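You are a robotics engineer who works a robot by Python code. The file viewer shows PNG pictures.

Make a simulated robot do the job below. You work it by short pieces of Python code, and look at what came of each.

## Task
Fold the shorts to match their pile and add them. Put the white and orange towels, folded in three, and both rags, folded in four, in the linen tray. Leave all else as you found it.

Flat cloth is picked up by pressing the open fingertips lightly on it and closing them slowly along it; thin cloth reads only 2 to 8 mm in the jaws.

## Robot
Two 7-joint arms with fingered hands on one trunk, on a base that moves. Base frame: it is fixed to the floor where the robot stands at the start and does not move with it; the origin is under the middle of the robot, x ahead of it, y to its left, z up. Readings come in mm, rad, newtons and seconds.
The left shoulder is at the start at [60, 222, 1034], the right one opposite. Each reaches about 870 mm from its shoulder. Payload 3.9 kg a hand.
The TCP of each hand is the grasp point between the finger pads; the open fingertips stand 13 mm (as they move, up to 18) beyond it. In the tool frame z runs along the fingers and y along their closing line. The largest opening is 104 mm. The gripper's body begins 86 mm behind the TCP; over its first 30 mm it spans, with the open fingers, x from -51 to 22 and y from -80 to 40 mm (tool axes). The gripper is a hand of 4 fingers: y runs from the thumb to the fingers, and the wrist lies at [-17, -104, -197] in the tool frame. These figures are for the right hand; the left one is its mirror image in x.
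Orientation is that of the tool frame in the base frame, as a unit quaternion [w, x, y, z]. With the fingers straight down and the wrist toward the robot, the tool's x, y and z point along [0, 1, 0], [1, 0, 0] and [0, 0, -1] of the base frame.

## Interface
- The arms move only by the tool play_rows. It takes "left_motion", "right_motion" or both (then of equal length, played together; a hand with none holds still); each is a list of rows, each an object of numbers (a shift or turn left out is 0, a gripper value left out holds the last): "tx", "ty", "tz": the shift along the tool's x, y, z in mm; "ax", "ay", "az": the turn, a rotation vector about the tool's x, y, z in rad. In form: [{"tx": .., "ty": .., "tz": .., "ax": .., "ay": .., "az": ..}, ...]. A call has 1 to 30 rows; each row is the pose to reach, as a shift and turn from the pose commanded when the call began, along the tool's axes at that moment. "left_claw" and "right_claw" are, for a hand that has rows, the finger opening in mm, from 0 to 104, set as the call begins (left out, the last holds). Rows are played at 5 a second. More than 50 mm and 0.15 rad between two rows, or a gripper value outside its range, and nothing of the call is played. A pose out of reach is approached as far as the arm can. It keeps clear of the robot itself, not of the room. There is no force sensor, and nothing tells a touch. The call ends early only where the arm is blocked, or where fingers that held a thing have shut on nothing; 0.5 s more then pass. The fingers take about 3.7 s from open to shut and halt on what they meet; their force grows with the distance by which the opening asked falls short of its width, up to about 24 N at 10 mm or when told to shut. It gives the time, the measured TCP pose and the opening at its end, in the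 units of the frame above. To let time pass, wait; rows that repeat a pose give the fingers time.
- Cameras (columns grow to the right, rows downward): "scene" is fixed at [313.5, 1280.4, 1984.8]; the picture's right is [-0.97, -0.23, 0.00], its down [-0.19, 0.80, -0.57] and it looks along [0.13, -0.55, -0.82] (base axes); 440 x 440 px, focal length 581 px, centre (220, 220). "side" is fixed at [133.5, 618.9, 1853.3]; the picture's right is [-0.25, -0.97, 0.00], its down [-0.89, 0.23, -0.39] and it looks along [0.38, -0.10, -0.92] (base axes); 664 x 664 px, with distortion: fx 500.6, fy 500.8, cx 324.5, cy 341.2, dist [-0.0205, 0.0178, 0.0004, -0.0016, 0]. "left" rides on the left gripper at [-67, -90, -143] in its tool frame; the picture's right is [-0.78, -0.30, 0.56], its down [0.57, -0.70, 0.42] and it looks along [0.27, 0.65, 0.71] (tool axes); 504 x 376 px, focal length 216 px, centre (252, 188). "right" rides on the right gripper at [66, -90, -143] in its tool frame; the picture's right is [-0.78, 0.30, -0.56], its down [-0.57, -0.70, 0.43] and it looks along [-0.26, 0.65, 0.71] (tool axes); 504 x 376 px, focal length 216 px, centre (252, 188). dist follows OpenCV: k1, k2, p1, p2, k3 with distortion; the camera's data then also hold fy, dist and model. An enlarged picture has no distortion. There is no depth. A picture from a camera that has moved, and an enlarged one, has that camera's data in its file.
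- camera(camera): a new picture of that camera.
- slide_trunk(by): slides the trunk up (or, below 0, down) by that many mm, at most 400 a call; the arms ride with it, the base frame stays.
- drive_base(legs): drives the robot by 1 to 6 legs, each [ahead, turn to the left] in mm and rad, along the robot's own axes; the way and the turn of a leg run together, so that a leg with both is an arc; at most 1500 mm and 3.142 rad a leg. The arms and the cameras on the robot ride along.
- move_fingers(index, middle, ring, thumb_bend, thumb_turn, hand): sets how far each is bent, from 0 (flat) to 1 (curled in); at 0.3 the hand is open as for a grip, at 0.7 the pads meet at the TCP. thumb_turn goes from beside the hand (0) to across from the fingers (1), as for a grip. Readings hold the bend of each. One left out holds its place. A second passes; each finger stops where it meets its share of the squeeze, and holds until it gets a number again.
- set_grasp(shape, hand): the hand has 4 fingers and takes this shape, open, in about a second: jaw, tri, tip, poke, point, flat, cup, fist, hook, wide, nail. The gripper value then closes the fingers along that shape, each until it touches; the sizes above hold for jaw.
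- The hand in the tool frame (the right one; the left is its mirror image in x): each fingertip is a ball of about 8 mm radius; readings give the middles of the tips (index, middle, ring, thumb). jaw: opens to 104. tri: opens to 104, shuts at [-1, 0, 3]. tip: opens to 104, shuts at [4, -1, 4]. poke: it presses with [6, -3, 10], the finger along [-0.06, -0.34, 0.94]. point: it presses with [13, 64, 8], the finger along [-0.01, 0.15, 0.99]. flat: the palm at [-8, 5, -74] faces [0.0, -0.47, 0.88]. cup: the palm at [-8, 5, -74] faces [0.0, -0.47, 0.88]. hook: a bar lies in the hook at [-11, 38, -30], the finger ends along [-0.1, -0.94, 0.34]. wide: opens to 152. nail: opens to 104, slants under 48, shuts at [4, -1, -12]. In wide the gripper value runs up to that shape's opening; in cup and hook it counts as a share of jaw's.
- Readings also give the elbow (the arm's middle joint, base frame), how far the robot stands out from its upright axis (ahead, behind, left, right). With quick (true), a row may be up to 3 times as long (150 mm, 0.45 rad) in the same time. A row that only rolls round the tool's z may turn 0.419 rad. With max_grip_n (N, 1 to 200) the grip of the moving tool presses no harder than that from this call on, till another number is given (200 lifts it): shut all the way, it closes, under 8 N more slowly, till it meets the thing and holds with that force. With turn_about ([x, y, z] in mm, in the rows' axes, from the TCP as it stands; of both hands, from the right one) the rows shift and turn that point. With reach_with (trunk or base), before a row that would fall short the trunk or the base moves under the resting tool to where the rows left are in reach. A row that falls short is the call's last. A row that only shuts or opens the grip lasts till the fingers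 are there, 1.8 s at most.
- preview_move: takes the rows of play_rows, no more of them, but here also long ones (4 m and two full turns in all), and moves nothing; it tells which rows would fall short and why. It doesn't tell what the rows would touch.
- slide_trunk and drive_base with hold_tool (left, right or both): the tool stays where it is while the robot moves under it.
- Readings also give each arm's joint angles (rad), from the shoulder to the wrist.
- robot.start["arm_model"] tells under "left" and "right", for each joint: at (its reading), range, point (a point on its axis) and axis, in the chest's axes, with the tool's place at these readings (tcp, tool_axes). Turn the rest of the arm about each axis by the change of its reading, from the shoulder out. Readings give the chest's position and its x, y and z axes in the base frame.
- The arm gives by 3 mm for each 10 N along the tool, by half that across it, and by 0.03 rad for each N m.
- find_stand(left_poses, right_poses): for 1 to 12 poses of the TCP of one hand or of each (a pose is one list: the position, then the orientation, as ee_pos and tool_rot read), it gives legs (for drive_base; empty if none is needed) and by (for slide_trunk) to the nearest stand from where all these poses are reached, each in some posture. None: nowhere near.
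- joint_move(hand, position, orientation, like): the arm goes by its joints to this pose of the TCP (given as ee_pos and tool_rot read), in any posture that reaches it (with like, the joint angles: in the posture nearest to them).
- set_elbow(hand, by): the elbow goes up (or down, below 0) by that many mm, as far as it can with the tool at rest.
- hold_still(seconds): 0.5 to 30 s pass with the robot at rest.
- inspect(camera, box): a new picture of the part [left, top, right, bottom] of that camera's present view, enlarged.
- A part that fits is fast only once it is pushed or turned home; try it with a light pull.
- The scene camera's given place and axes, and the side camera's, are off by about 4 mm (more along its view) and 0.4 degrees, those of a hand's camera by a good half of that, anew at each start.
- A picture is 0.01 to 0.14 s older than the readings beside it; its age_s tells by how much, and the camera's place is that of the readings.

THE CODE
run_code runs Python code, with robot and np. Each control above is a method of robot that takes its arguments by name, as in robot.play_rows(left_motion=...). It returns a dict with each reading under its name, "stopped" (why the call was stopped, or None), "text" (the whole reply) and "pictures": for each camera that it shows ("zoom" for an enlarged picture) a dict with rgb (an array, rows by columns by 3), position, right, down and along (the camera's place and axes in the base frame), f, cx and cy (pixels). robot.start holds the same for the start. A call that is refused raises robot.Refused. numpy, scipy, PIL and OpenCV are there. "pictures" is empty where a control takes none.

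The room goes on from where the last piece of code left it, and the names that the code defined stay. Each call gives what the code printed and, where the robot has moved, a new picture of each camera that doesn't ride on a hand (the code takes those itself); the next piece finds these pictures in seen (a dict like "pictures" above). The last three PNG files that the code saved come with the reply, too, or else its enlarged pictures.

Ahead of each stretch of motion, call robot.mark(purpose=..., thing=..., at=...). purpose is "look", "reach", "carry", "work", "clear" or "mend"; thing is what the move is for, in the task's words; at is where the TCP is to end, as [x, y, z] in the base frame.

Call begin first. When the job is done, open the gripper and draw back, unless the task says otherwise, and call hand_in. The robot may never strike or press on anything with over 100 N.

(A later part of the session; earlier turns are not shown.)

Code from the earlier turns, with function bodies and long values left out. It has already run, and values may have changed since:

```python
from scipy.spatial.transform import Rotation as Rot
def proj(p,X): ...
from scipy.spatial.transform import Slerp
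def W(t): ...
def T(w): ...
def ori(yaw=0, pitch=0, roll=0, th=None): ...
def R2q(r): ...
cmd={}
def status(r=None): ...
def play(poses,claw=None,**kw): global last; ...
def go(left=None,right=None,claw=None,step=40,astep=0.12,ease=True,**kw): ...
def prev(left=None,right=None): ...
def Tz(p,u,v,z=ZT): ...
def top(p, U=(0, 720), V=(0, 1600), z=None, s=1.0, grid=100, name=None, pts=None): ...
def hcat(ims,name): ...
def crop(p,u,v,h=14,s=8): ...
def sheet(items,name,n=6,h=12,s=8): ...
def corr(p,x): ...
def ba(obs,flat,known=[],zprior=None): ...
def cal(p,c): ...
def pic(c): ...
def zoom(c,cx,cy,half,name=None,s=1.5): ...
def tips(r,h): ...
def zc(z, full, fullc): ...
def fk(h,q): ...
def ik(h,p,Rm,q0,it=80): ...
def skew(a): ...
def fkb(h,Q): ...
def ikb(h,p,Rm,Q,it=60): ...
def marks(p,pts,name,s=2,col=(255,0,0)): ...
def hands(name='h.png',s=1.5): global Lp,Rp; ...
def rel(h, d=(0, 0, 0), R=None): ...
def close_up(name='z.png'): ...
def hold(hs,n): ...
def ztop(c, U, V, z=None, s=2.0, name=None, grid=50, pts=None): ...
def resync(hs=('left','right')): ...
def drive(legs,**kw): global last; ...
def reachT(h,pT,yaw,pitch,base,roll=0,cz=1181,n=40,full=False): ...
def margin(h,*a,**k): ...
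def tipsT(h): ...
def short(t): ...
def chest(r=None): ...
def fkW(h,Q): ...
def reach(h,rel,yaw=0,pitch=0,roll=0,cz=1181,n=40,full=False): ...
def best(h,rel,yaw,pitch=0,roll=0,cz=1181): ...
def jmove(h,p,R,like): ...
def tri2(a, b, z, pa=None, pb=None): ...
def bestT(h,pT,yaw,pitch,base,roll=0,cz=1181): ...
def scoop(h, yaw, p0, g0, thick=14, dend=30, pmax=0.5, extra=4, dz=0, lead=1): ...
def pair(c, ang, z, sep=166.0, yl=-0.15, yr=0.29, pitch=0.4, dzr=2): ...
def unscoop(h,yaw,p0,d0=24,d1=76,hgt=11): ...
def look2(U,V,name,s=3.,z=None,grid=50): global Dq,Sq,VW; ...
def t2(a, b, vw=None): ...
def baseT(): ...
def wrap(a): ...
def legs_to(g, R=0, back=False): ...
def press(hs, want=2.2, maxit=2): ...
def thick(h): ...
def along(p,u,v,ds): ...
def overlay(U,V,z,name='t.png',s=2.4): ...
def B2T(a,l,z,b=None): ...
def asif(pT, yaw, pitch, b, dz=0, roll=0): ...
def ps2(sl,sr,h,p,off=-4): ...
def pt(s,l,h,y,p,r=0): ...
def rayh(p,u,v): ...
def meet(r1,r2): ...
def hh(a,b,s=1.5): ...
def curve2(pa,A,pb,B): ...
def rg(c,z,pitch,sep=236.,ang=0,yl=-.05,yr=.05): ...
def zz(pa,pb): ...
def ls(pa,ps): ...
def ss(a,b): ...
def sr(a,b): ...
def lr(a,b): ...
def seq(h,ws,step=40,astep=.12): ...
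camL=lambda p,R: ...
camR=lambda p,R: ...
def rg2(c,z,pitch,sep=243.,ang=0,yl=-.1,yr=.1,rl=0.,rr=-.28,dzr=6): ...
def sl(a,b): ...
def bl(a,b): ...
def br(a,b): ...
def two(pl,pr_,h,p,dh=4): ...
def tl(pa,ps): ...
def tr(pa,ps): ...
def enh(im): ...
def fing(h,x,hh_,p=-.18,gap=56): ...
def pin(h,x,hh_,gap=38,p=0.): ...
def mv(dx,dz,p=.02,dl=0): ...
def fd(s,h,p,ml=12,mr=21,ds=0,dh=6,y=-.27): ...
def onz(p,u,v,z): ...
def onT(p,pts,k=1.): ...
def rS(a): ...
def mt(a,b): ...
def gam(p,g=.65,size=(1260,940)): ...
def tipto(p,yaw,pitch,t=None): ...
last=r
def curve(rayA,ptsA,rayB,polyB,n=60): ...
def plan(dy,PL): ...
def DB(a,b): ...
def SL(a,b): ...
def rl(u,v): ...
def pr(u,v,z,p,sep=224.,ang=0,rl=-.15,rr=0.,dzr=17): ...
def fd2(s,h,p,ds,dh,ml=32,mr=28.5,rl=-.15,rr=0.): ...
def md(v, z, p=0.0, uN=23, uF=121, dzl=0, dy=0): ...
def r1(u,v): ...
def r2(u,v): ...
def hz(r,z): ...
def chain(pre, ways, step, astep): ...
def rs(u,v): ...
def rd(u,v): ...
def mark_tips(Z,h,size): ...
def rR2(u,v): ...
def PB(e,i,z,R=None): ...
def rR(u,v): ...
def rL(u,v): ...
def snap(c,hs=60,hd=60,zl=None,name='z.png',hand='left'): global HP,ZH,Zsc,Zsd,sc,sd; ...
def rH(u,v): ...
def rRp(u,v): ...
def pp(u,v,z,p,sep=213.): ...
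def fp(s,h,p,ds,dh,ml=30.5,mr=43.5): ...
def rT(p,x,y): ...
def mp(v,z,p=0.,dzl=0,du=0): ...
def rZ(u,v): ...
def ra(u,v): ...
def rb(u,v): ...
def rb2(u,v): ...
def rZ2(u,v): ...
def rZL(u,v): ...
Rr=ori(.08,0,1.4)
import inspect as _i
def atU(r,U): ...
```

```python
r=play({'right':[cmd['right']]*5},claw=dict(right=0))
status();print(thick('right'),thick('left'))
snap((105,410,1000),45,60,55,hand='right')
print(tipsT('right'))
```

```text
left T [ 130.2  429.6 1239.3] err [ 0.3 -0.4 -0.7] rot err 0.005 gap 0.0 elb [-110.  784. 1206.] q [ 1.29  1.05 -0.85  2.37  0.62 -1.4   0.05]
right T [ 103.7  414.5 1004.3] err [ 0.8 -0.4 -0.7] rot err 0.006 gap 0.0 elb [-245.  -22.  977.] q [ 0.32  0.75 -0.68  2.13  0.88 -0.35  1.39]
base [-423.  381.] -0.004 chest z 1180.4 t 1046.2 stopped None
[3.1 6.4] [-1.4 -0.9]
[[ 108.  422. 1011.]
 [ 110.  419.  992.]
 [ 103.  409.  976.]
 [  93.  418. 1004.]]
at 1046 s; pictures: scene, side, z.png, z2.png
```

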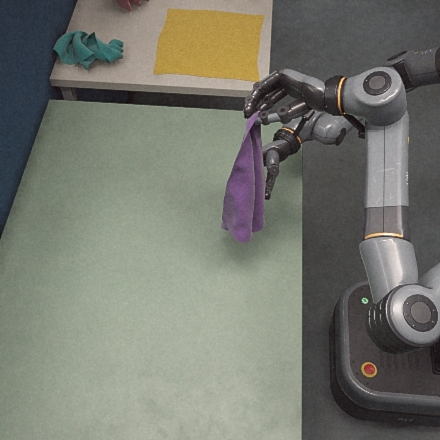

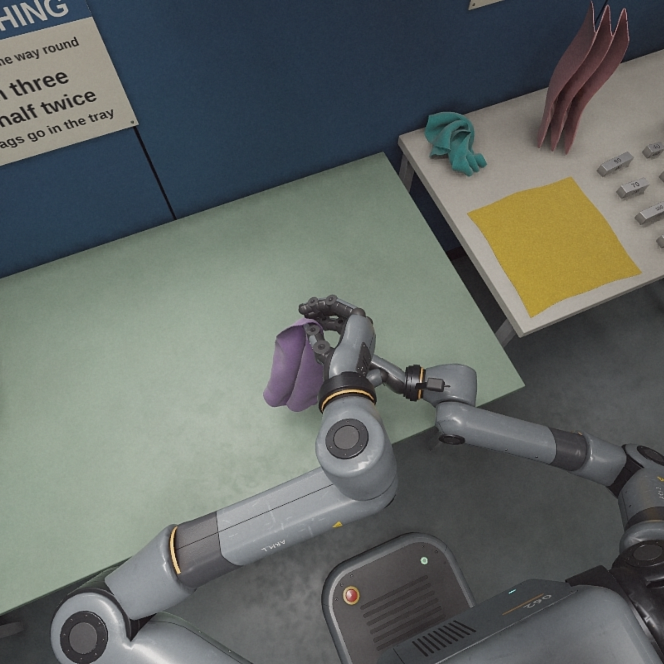

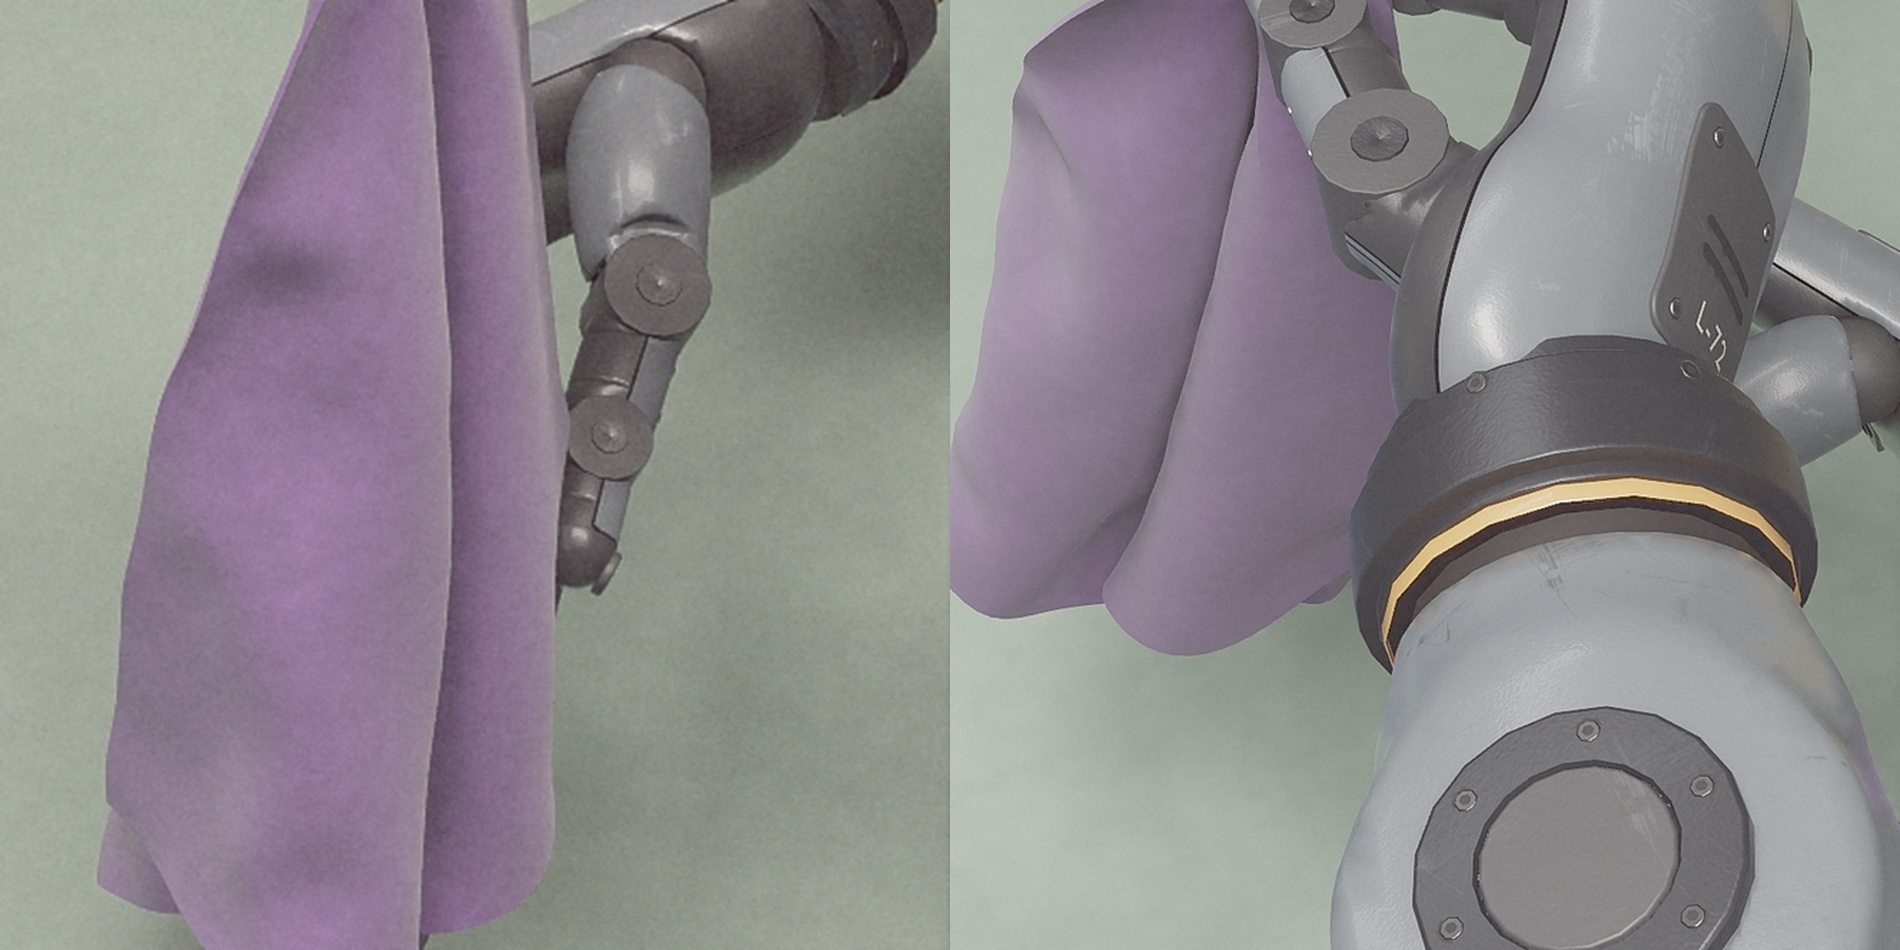

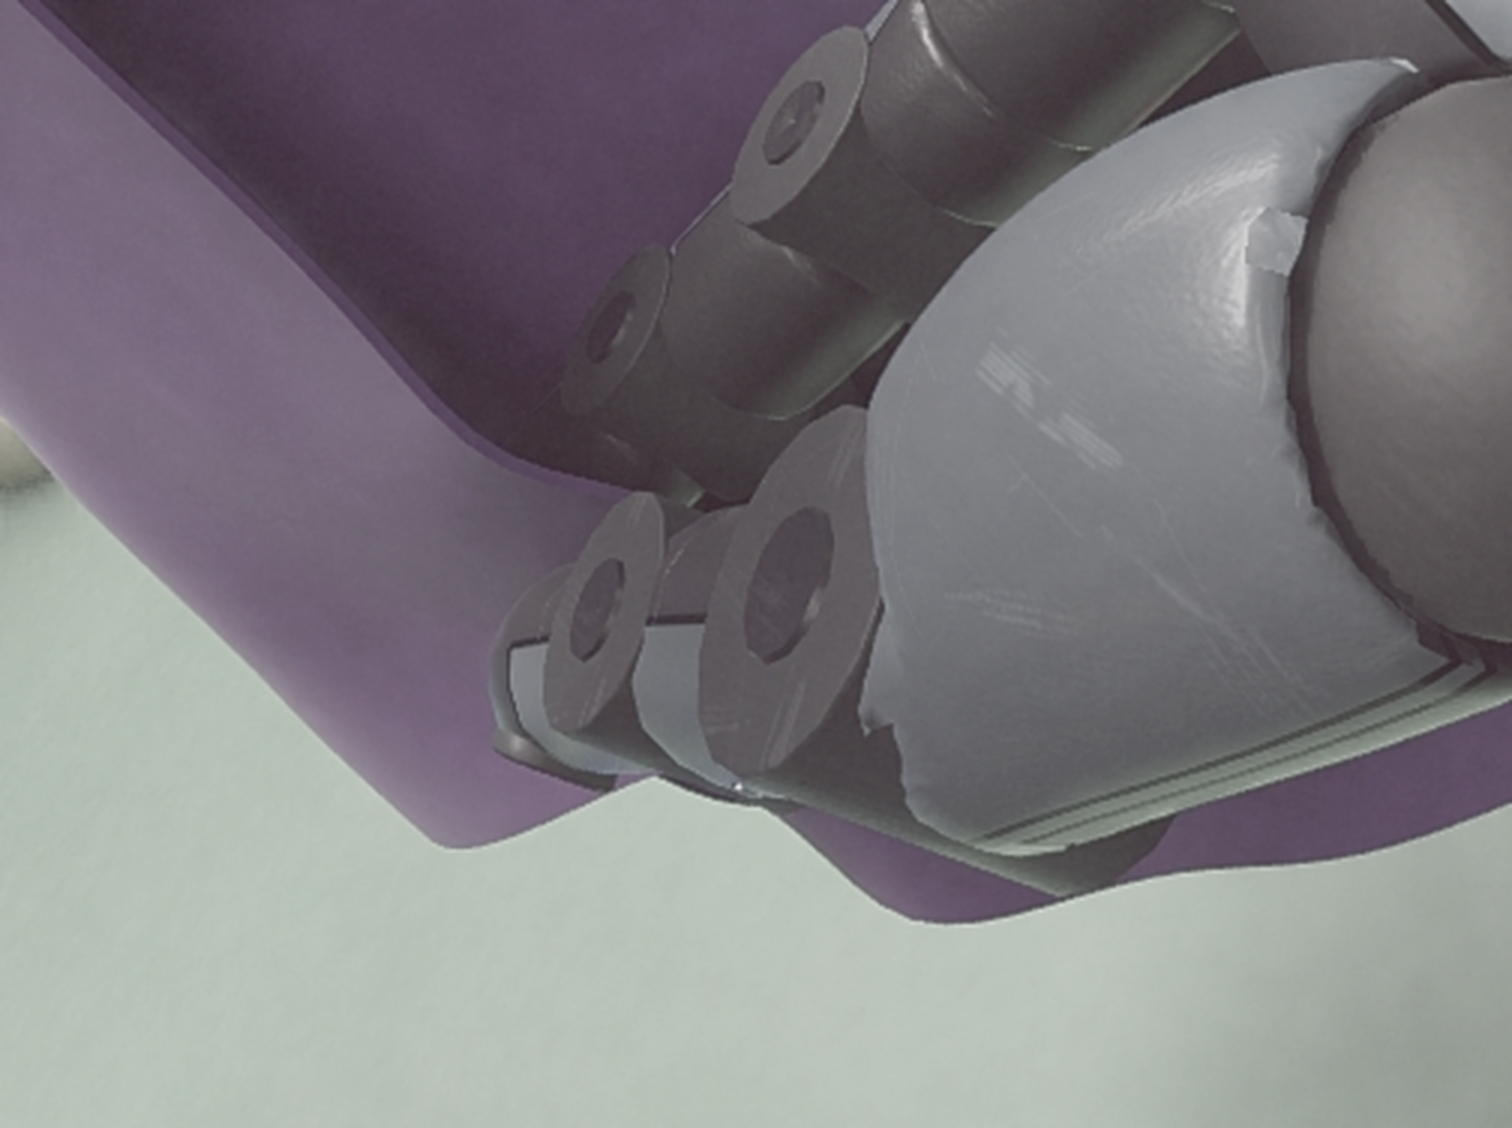

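```python
r=robot.camera(camera='right')
print([k for k in r.keys()])
if 'right_fingertips' in r:
    t=np.array(r['right_fingertips']);print((np.linalg.norm(t[:2]-t[3],axis=1)-[14.2,14]).round(1),[T(x).round(0) for x in t])
print(np.linalg.norm(cmd['left'][0]-cmd['right'][0]))
```

```text
['stopped', 'text', 'taken', 'pictures']
237.0210961074984
at 1046 s; pictures: none, as the robot has not moved
```

```python
def swing(L1,R1,n=16,sepf=None):
    L0,R0=cmd['left'],cmd['right']
    m0=(L0[0]+R0[0])/2;m1=(L1[0]+R1[0])/2
    d0=L0[0]-R0[0];d1=L1[0]-R1[0];s0=np.linalg.norm(d0);s1=np.linalg.norm(d1);d0=d0/s0;d1=d1/s1
    ax=np.cross(d0,d1);ang=np.arctan2(np.linalg.norm(ax),d0@d1);ax/=np.linalg.norm(ax)
    sl=Slerp([0,1],Rot.concatenate([L0[1],L1[1]]));sr=Slerp([0,1],Rot.concatenate([R0[1],R1[1]]))
    Ls=[];Rs=[]
    for t in np.arange(1,n+1)/n:
        d=Rot.from_rotvec(ax*ang*t).apply(d0);s=s0+(s1-s0)*min(1,t*3);m=m0+(m1-m0)*t
        Ls.append((m+d*s/2,sl(t)));Rs.append((m-d*s/2,sr(t)))
    return Ls,Rs
sepN=226
L1=(W([135,330+sepN,1168]),ori(-.08,.17,-.15));R1=(W([135,330,1176]),ori(.08,.17,0))
Ls,Rs=swing(L1,R1,14)
print(short(prev(Ls,Rs)))
for l,r_ in zip(Ls,Rs):
    cl=l[0]+l[1].apply([-67,-90,-143]);cr=r_[0]+r_[1].apply([66,-90,-143])
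    print(T(l[0]).round(),T(r_[0]).round(),round(np.linalg.norm(cl-cr)))
```

```text
every row is in reach
[ 131.  444. 1241.] [ 105.  404. 1011.] 234
[ 132.  458. 1240.] [ 106.  393. 1019.] 230
[ 133.  471. 1239.] [ 108.  383. 1028.] 225
[ 133.  483. 1236.] [ 110.  373. 1038.] 219
[ 134.  495. 1232.] [ 112.  365. 1048.] 213
[ 134.  506. 1228.] [ 114.  356. 1060.] 207
[ 135.  517. 1223.] [ 117.  349. 1072.] 199
[ 135.  526. 1217.] [ 119.  343. 1085.] 192
[ 135.  534. 1210.] [ 122.  337. 1099.] 183
[ 135.  541. 1202.] [ 124.  333. 1114.] 174
[ 135.  547. 1194.] [ 127.  330. 1129.] 164
[ 135.  551. 1186.] [ 130.  329. 1144.] 154
[ 135.  554. 1177.] [ 132.  329. 1160.] 144
[ 135.  556. 1168.] [ 135.  330. 1176.] 134
at 1046 s; pictures: scene, side
```

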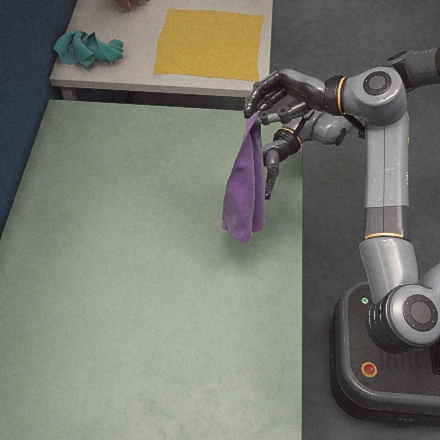

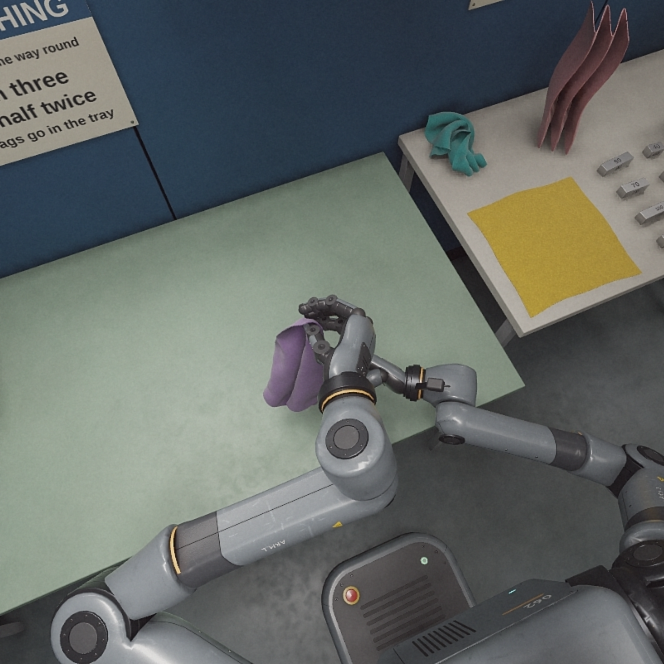

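```python
robot.mark(purpose='mend',thing='purple rag',at=[float(x) for x in R1[0]])
go(left=Ls,right=Rs,step=22,astep=.1)
status();print(thick('left'),thick('right'))
snap((135,443,1100),95,110)
hands('h.png',1.9)
```

```text
left T [ 135.5  556.  1167.7] err [ 0.5  0.  -0.3] rot err 0.006 gap 0.0 elb [-182.  841. 1143.] q [ 0.78  1.18 -0.3   2.26  1.07 -1.49  0.98]
right T [ 136.2  329.7 1175.2] err [ 1.2 -0.1 -0.8] rot err 0.003 gap 0.0 elb [ -95.   -3. 1205.] q [ 1.31  0.94 -0.83  2.16  0.95 -1.66  1.25]
base [-423.  381.] -0.004 chest z 1186.0 t 1050.1 stopped None
[-1.4 -0.2] [3.1 6.4]
at 1052 s; pictures: scene, side, z.png, h.png
```

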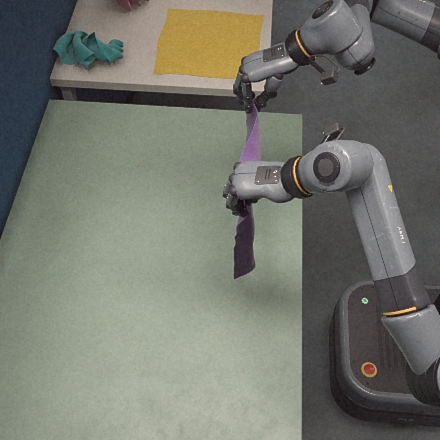

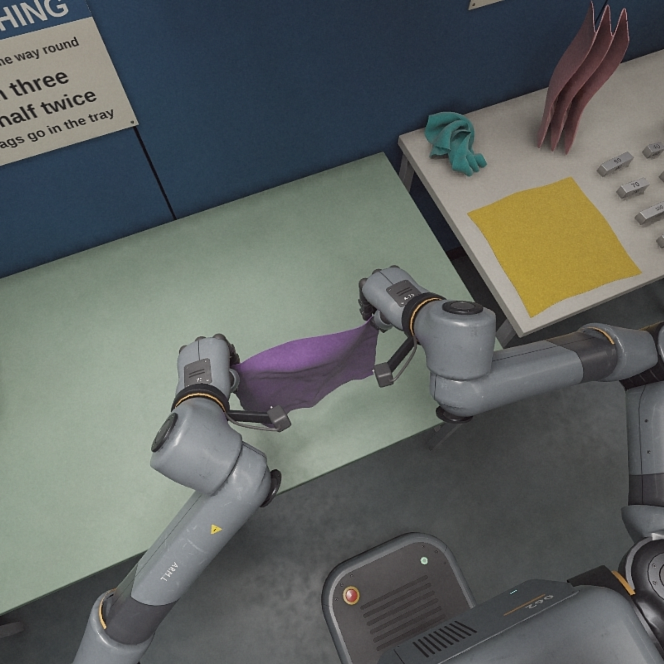

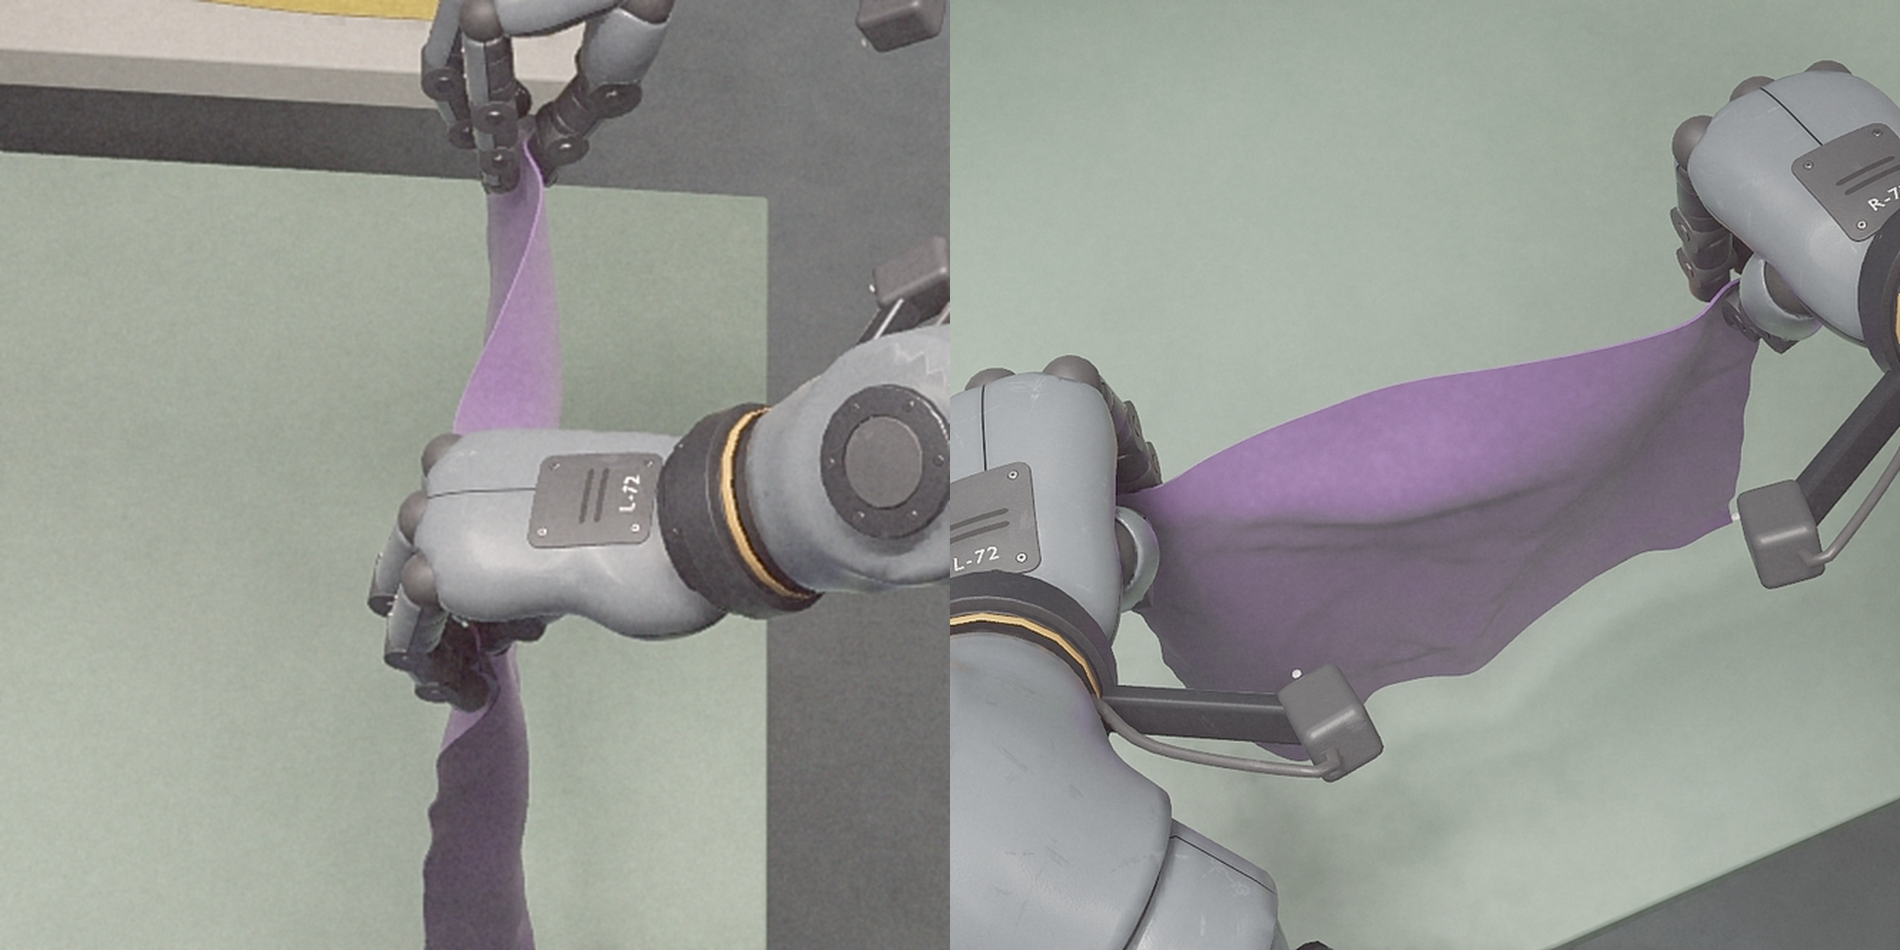

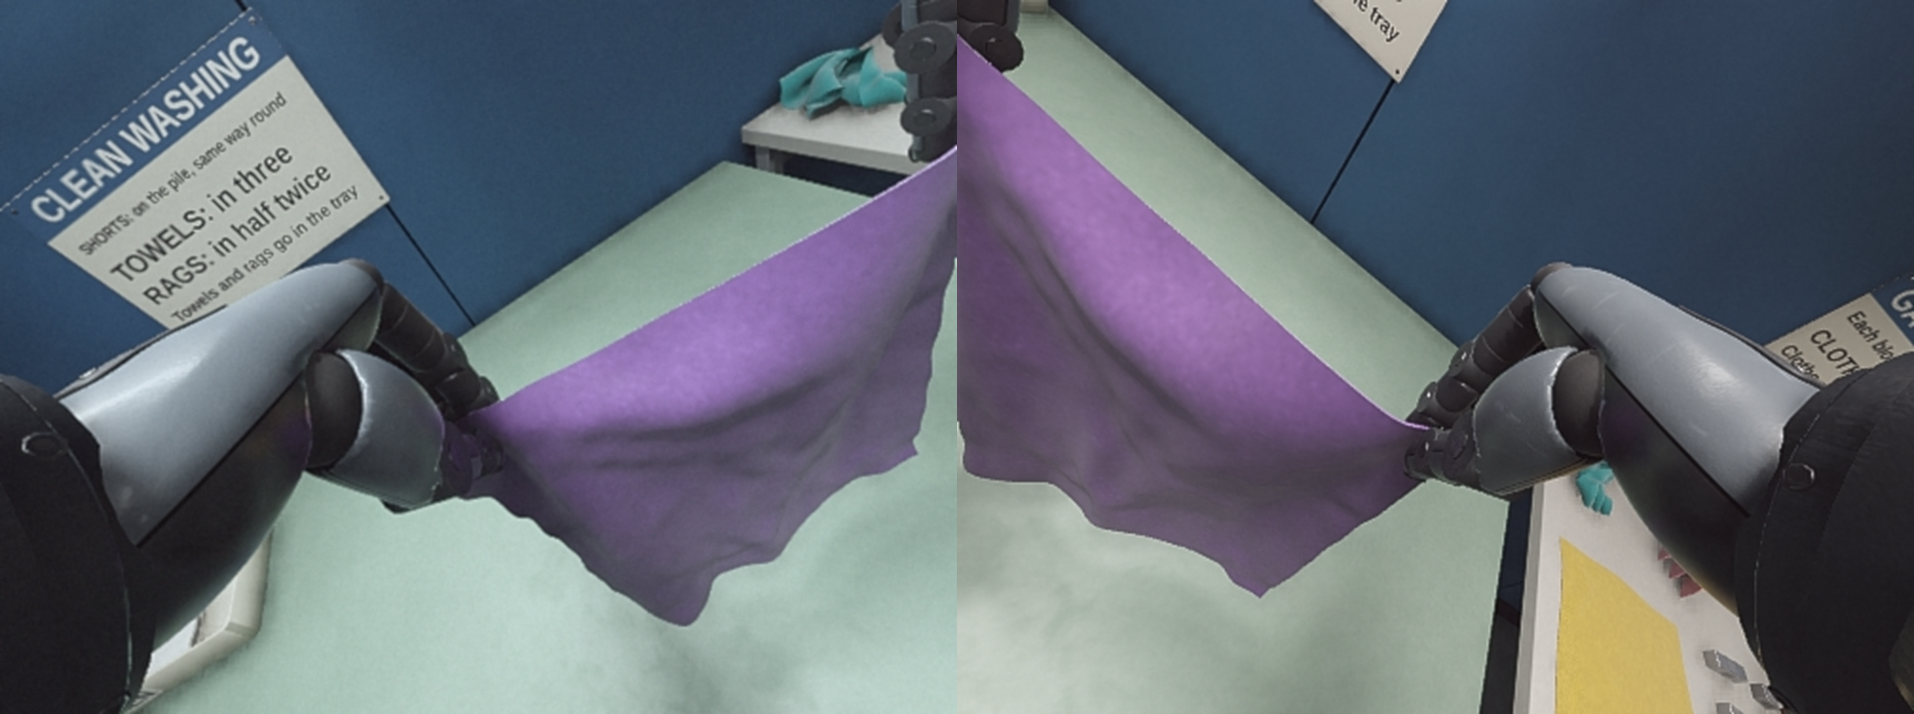

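```python
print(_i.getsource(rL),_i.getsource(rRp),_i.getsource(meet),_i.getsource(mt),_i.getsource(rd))
print('BR',mt(rL(917,453),rRp(1262,597)),mt(rd(1735,516),rL(917,453)),mt(rd(1735,516),rRp(1262,597)))
print('BL',mt(rL(690,625),rd(1300,758)))
c=np.array([135,330,1176.])
snap((135,325,1170),22,26,None,'z.png')
snap((135,560,1160),22,26,None,'z3.png')
```

```text
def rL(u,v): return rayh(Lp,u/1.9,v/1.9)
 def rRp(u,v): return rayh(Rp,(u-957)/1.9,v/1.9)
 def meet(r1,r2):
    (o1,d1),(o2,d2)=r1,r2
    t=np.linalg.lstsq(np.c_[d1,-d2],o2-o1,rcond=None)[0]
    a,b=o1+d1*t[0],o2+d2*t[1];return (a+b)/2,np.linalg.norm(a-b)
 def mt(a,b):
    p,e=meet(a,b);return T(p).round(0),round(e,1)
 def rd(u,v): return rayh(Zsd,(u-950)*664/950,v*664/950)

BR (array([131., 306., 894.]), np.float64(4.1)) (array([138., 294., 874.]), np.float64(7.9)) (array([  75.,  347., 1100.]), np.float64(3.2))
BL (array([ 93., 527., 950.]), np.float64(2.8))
at 1052 s; pictures: z.png, z3.png
```

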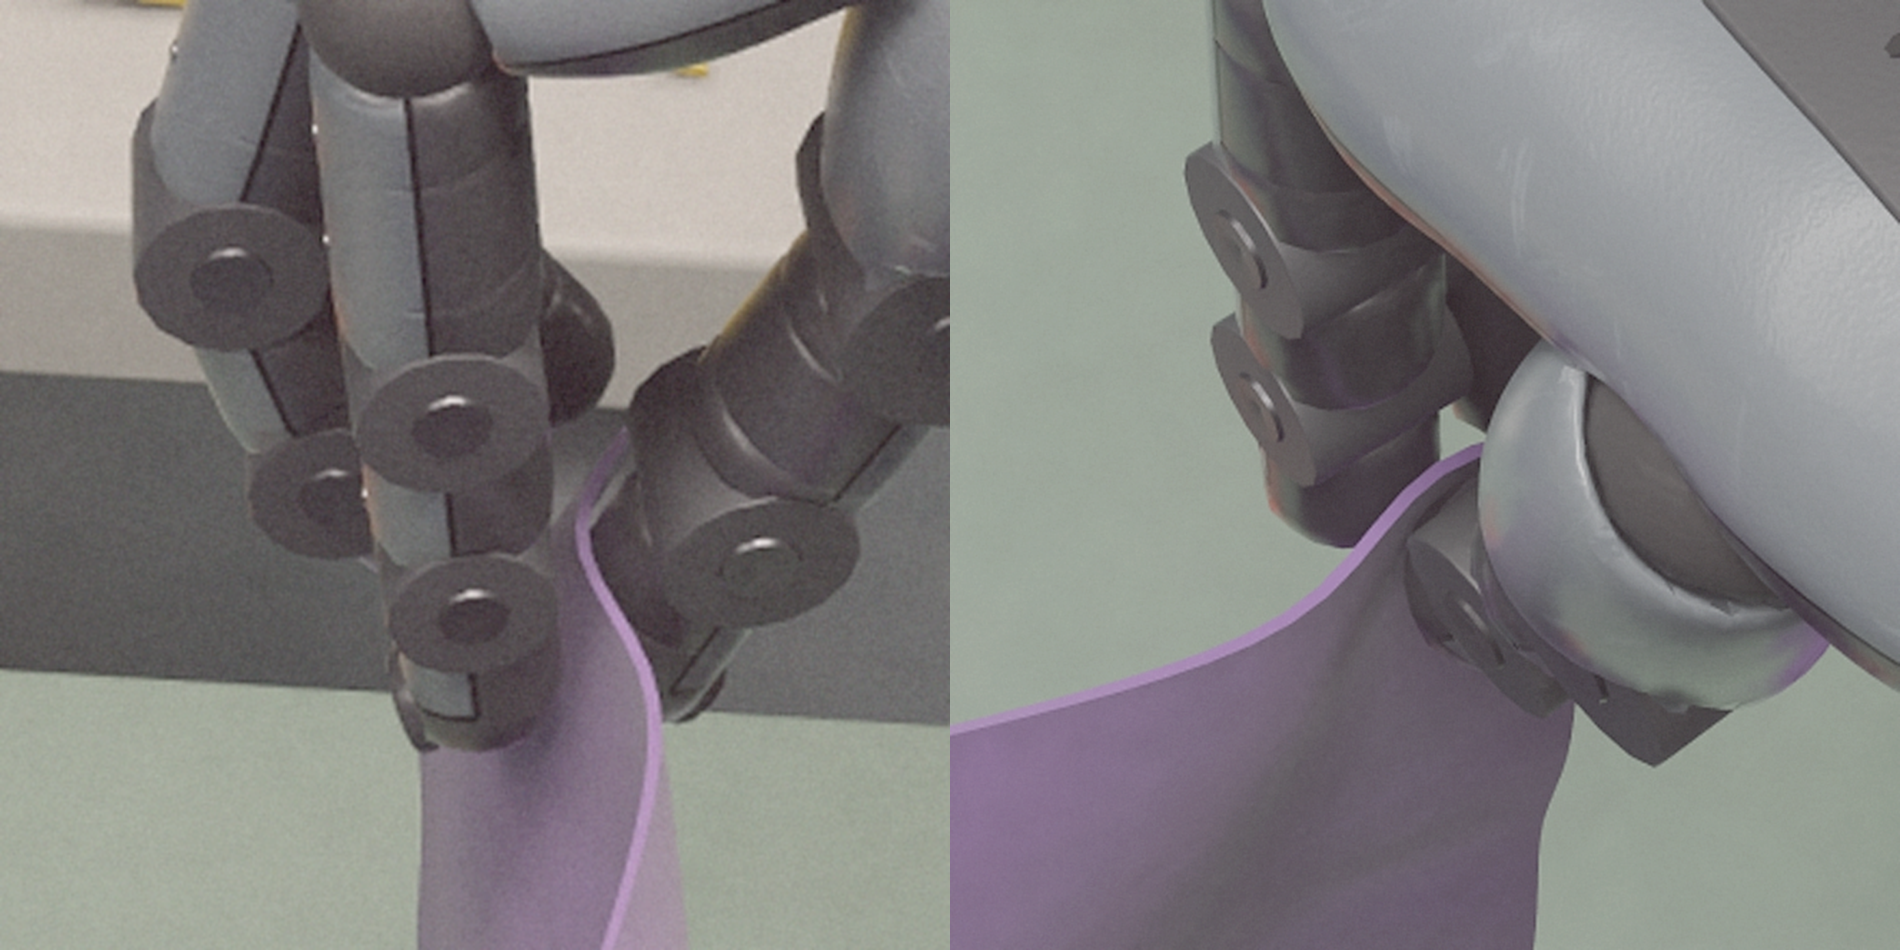

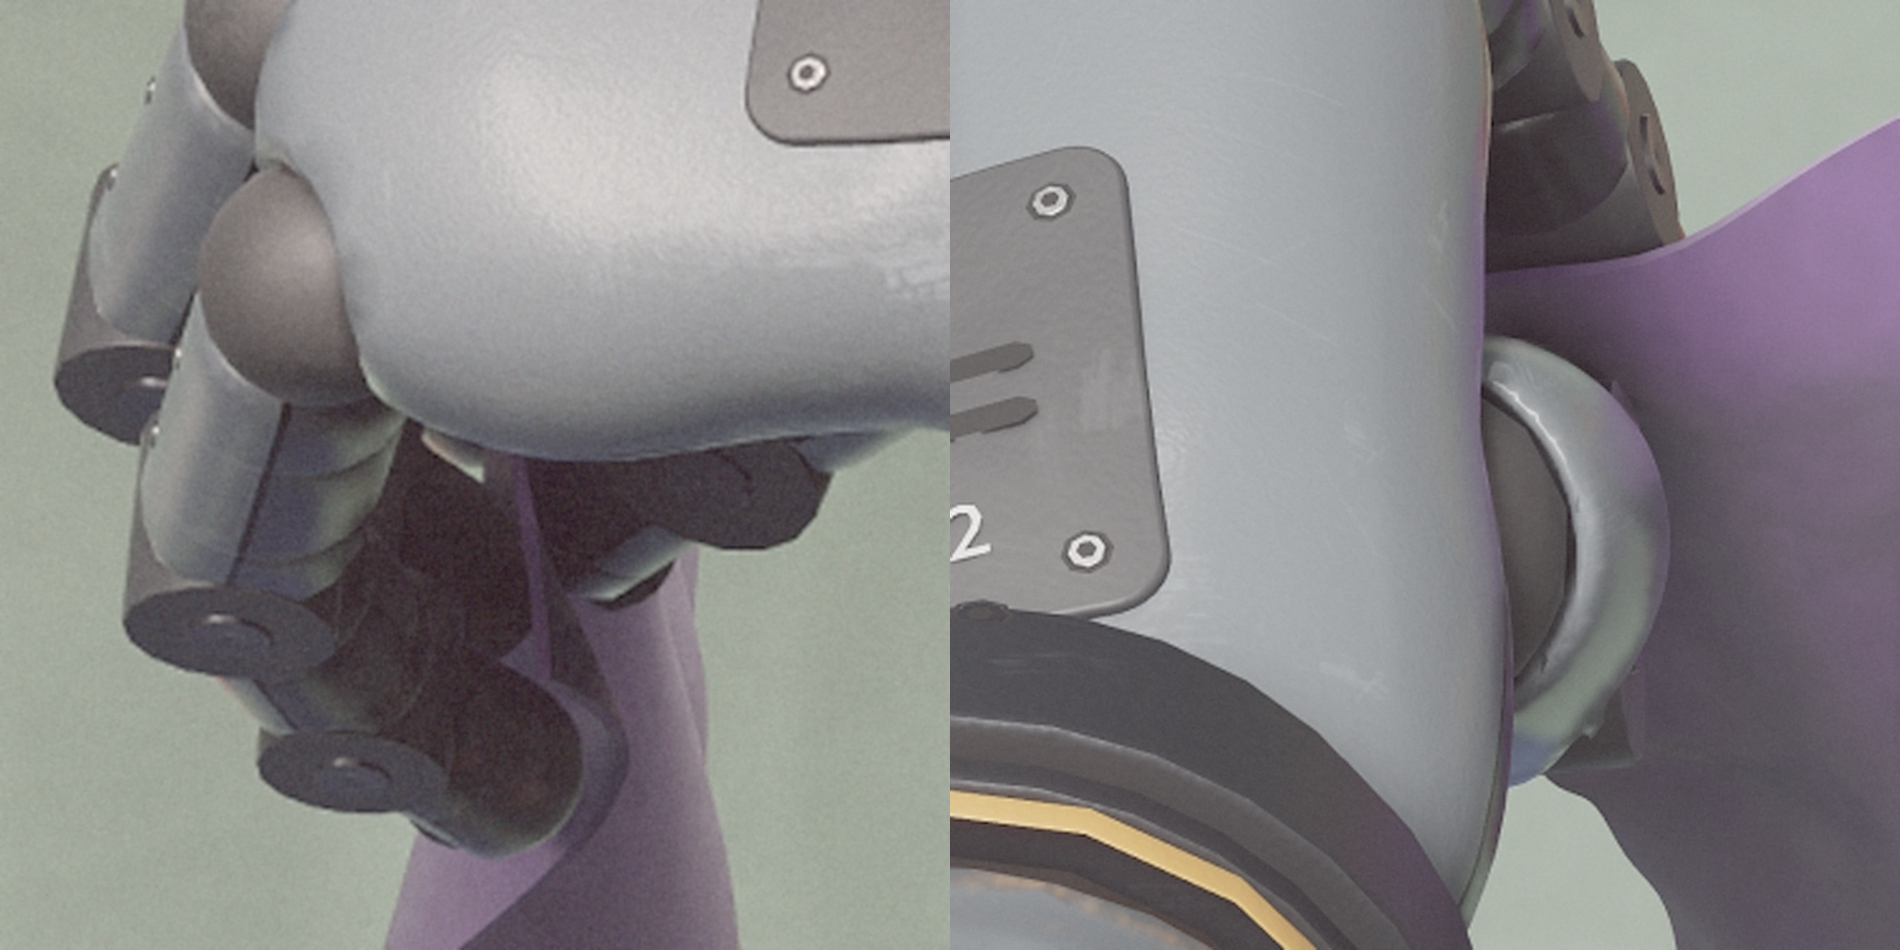

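```python
snap((135,560,900),40,60,None,'z.png')
hands('h.png',1.9)
print(last['right_fingertips'],last.get('right_finger_bend'),[k for k in last.keys()])
```

```text
[[7.4, 5.1, 5.5], [-11.4, 6.5, 6.0], [-28.7, -0.8, -0.4], [-0.1, -10.4, 4.2]] None ['stopped', 'text', 'clock', 'left_ee_pos', 'left_tool_rot', 'left_finger_gap', 'left_shape', 'left_bend', 'left_fingertips', 'left_joint angles', 'left_elbow', 'right_ee_pos', 'right_tool_rot', 'right_finger_gap', 'right_shape', 'right_bend', 'right_fingertips', 'right_joint angles', 'right_elbow', "left joints allow a turn about the tool's z of", "right joints allow a turn about the tool's z of", 'trunk travel left (down, up)', 'robot x, y, heading', 'stands out', 'chest position', 'chest axes', 'pictures']
at 1052 s; pictures: z.png, h.png
```

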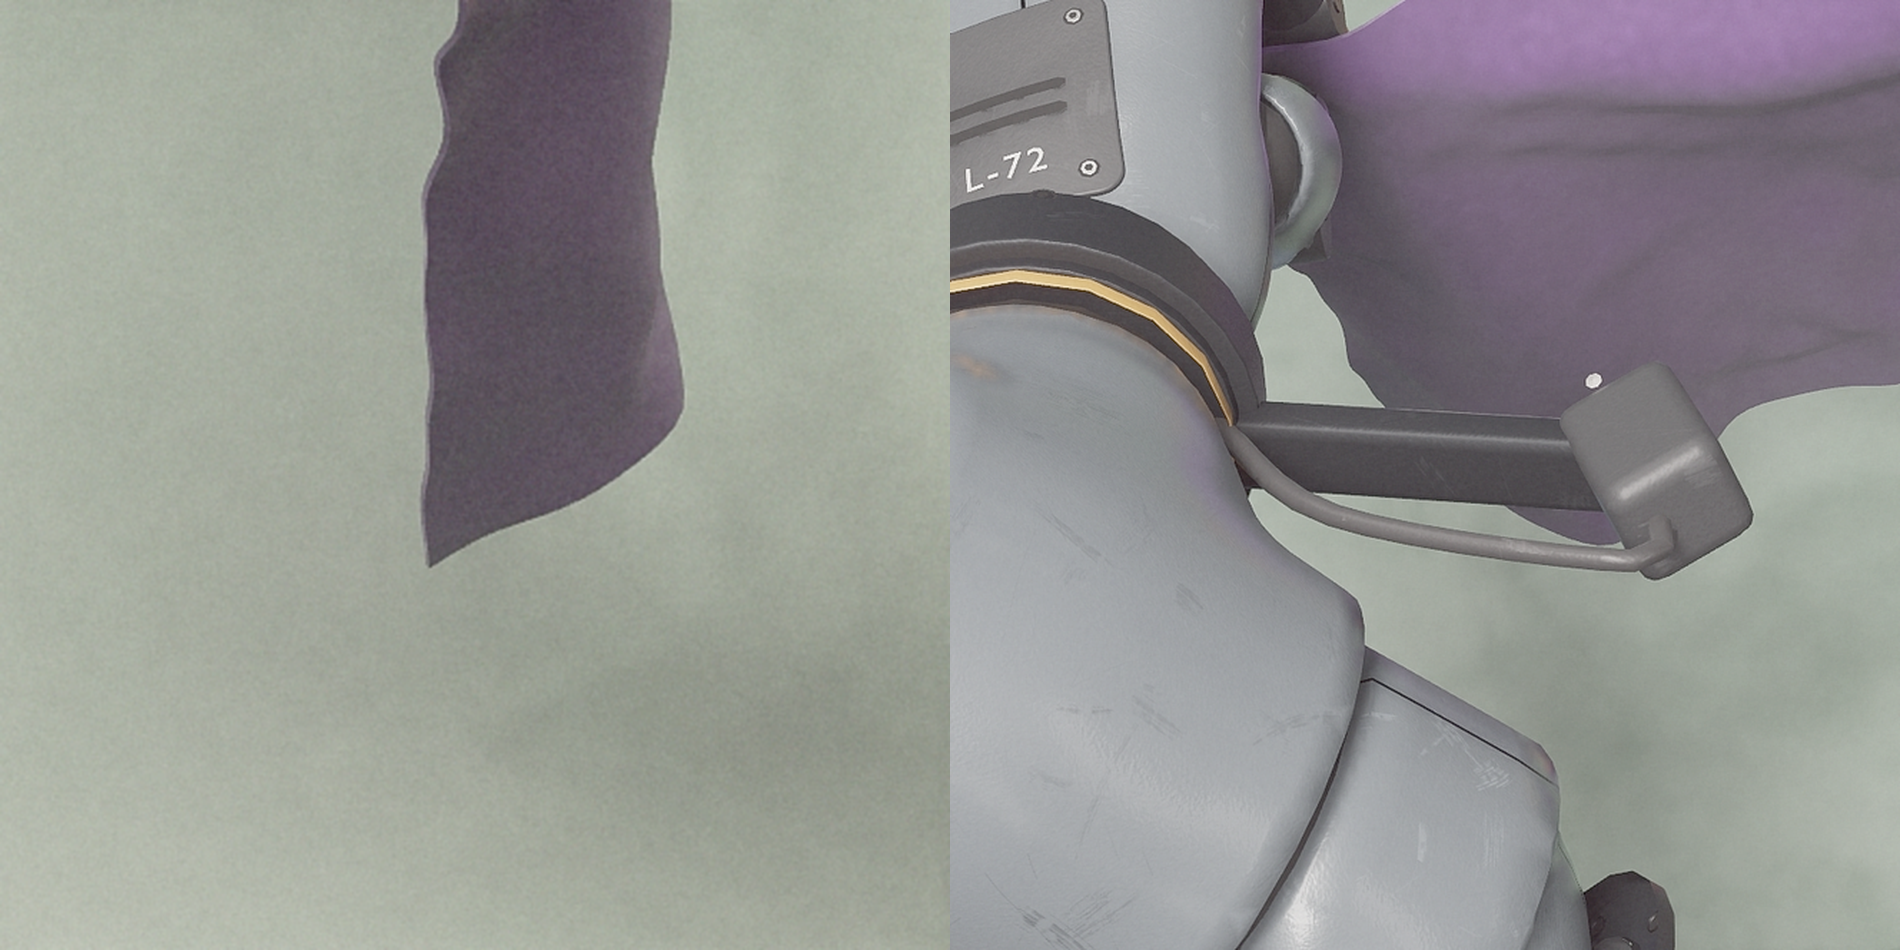

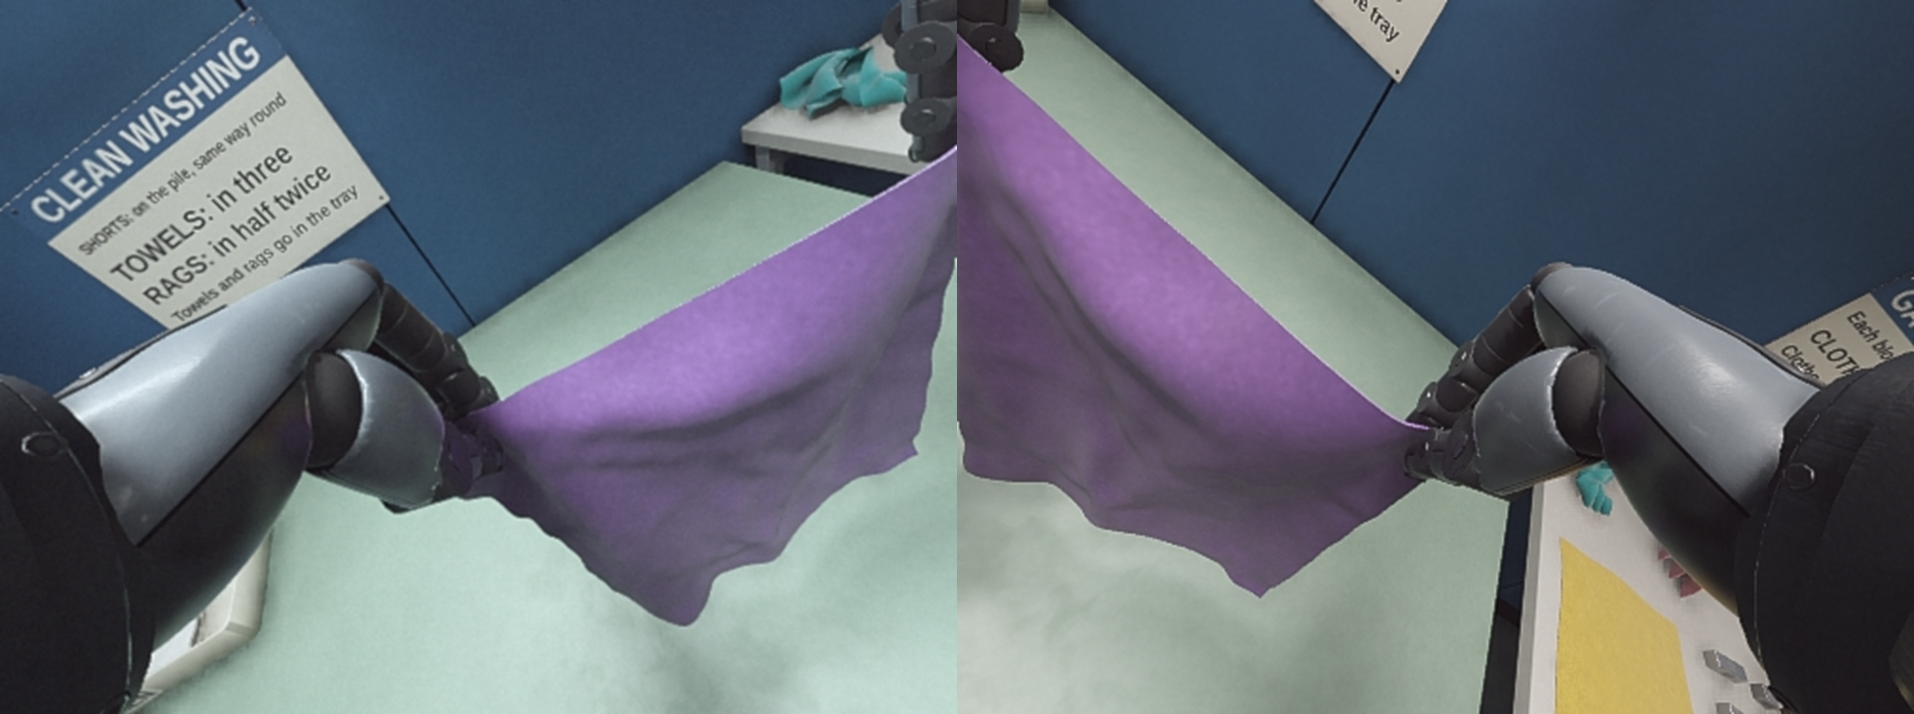

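```python
def atV(r,V):
    o=T(r[0]);d=T(r[0]+r[1])-o
    return (o+d*(V-o[1])/d[1]).round(0)
r1=rs(430,567)
print([atV(r1,V) for V in (550,560,570,580)])
print('bulge',mt(rs(683,410),rL(690,625)),mt(rs(683,410),rd(1615,542)))
for uv in [(560,540),(585,565),(640,605),(660,617)]:
    print(uv,mt(r1,rL(*uv)))
print(mt(r1,rRp(962,468)))
```

```text
[array([150., 550., 868.]), array([150., 560., 886.]), array([149., 570., 905.]), array([149., 580., 923.])]
bulge (array([105., 527., 891.]), np.float64(0.4)) (array([106., 526., 891.]), np.float64(0.4))
(560, 540) (array([164., 588., 961.]), np.float64(38.4))
(585, 565) (array([157., 578., 931.]), np.float64(20.2))
(640, 605) (array([145., 553., 868.]), np.float64(11.0))
(660, 617) (array([140., 543., 846.]), np.float64(21.2))
(array([134., 547., 854.]), np.float64(33.9))
at 1052 s; pictures: none, as the robot has not moved
```

```python
def pq(u,v,z,p): return pr(u,v,z,p,sep=226.,dzr=8)
ways=[pq(*a) for a in [(112,443,1135,.12),(98,443,1102,.06),(132,443,1090,0),(172,443,1073,-.05),(212,443,1049,-.08),(248,443,1019,-.08),(276,443,988,-.05)]]
Lw=[w[0] for w in ways];Rw=[w[1] for w in ways]
s_=short(prev(Lw,Rw));print(s_)
if s_.startswith('every'):
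    robot.mark(purpose='work',thing='purple rag',at=[float(x) for x in Rw[-1][0]])
    go(left=Lw,right=Rw,step=24)
    status();print(thick('left'),thick('right'))
    snap((190,443,860),95,110)
    hands('h.png',1.9)
```

```text
every row is in reach
left T [276.7 556.2 987.4] err [ 0.7  0.3 -0.6] rot err 0.006 gap 0.0 elb [-117.  764. 1098.] q [ 0.91  0.83 -0.68  1.58  0.94 -1.26  0.71]
right T [276.9 329.9 995.5] err [ 0.9  0.  -0.5] rot err 0.004 gap 0.0 elb [ -67.   64. 1146.] q [ 1.23  0.65 -1.06  1.48  0.88 -1.3   0.97]
base [-423.  381.] -0.004 chest z 1186.4 t 1055.3 stopped None
[-2.1 -1.4] [3.1 6.4]
at 1057 s; pictures: scene, side, z.png, h.png
```

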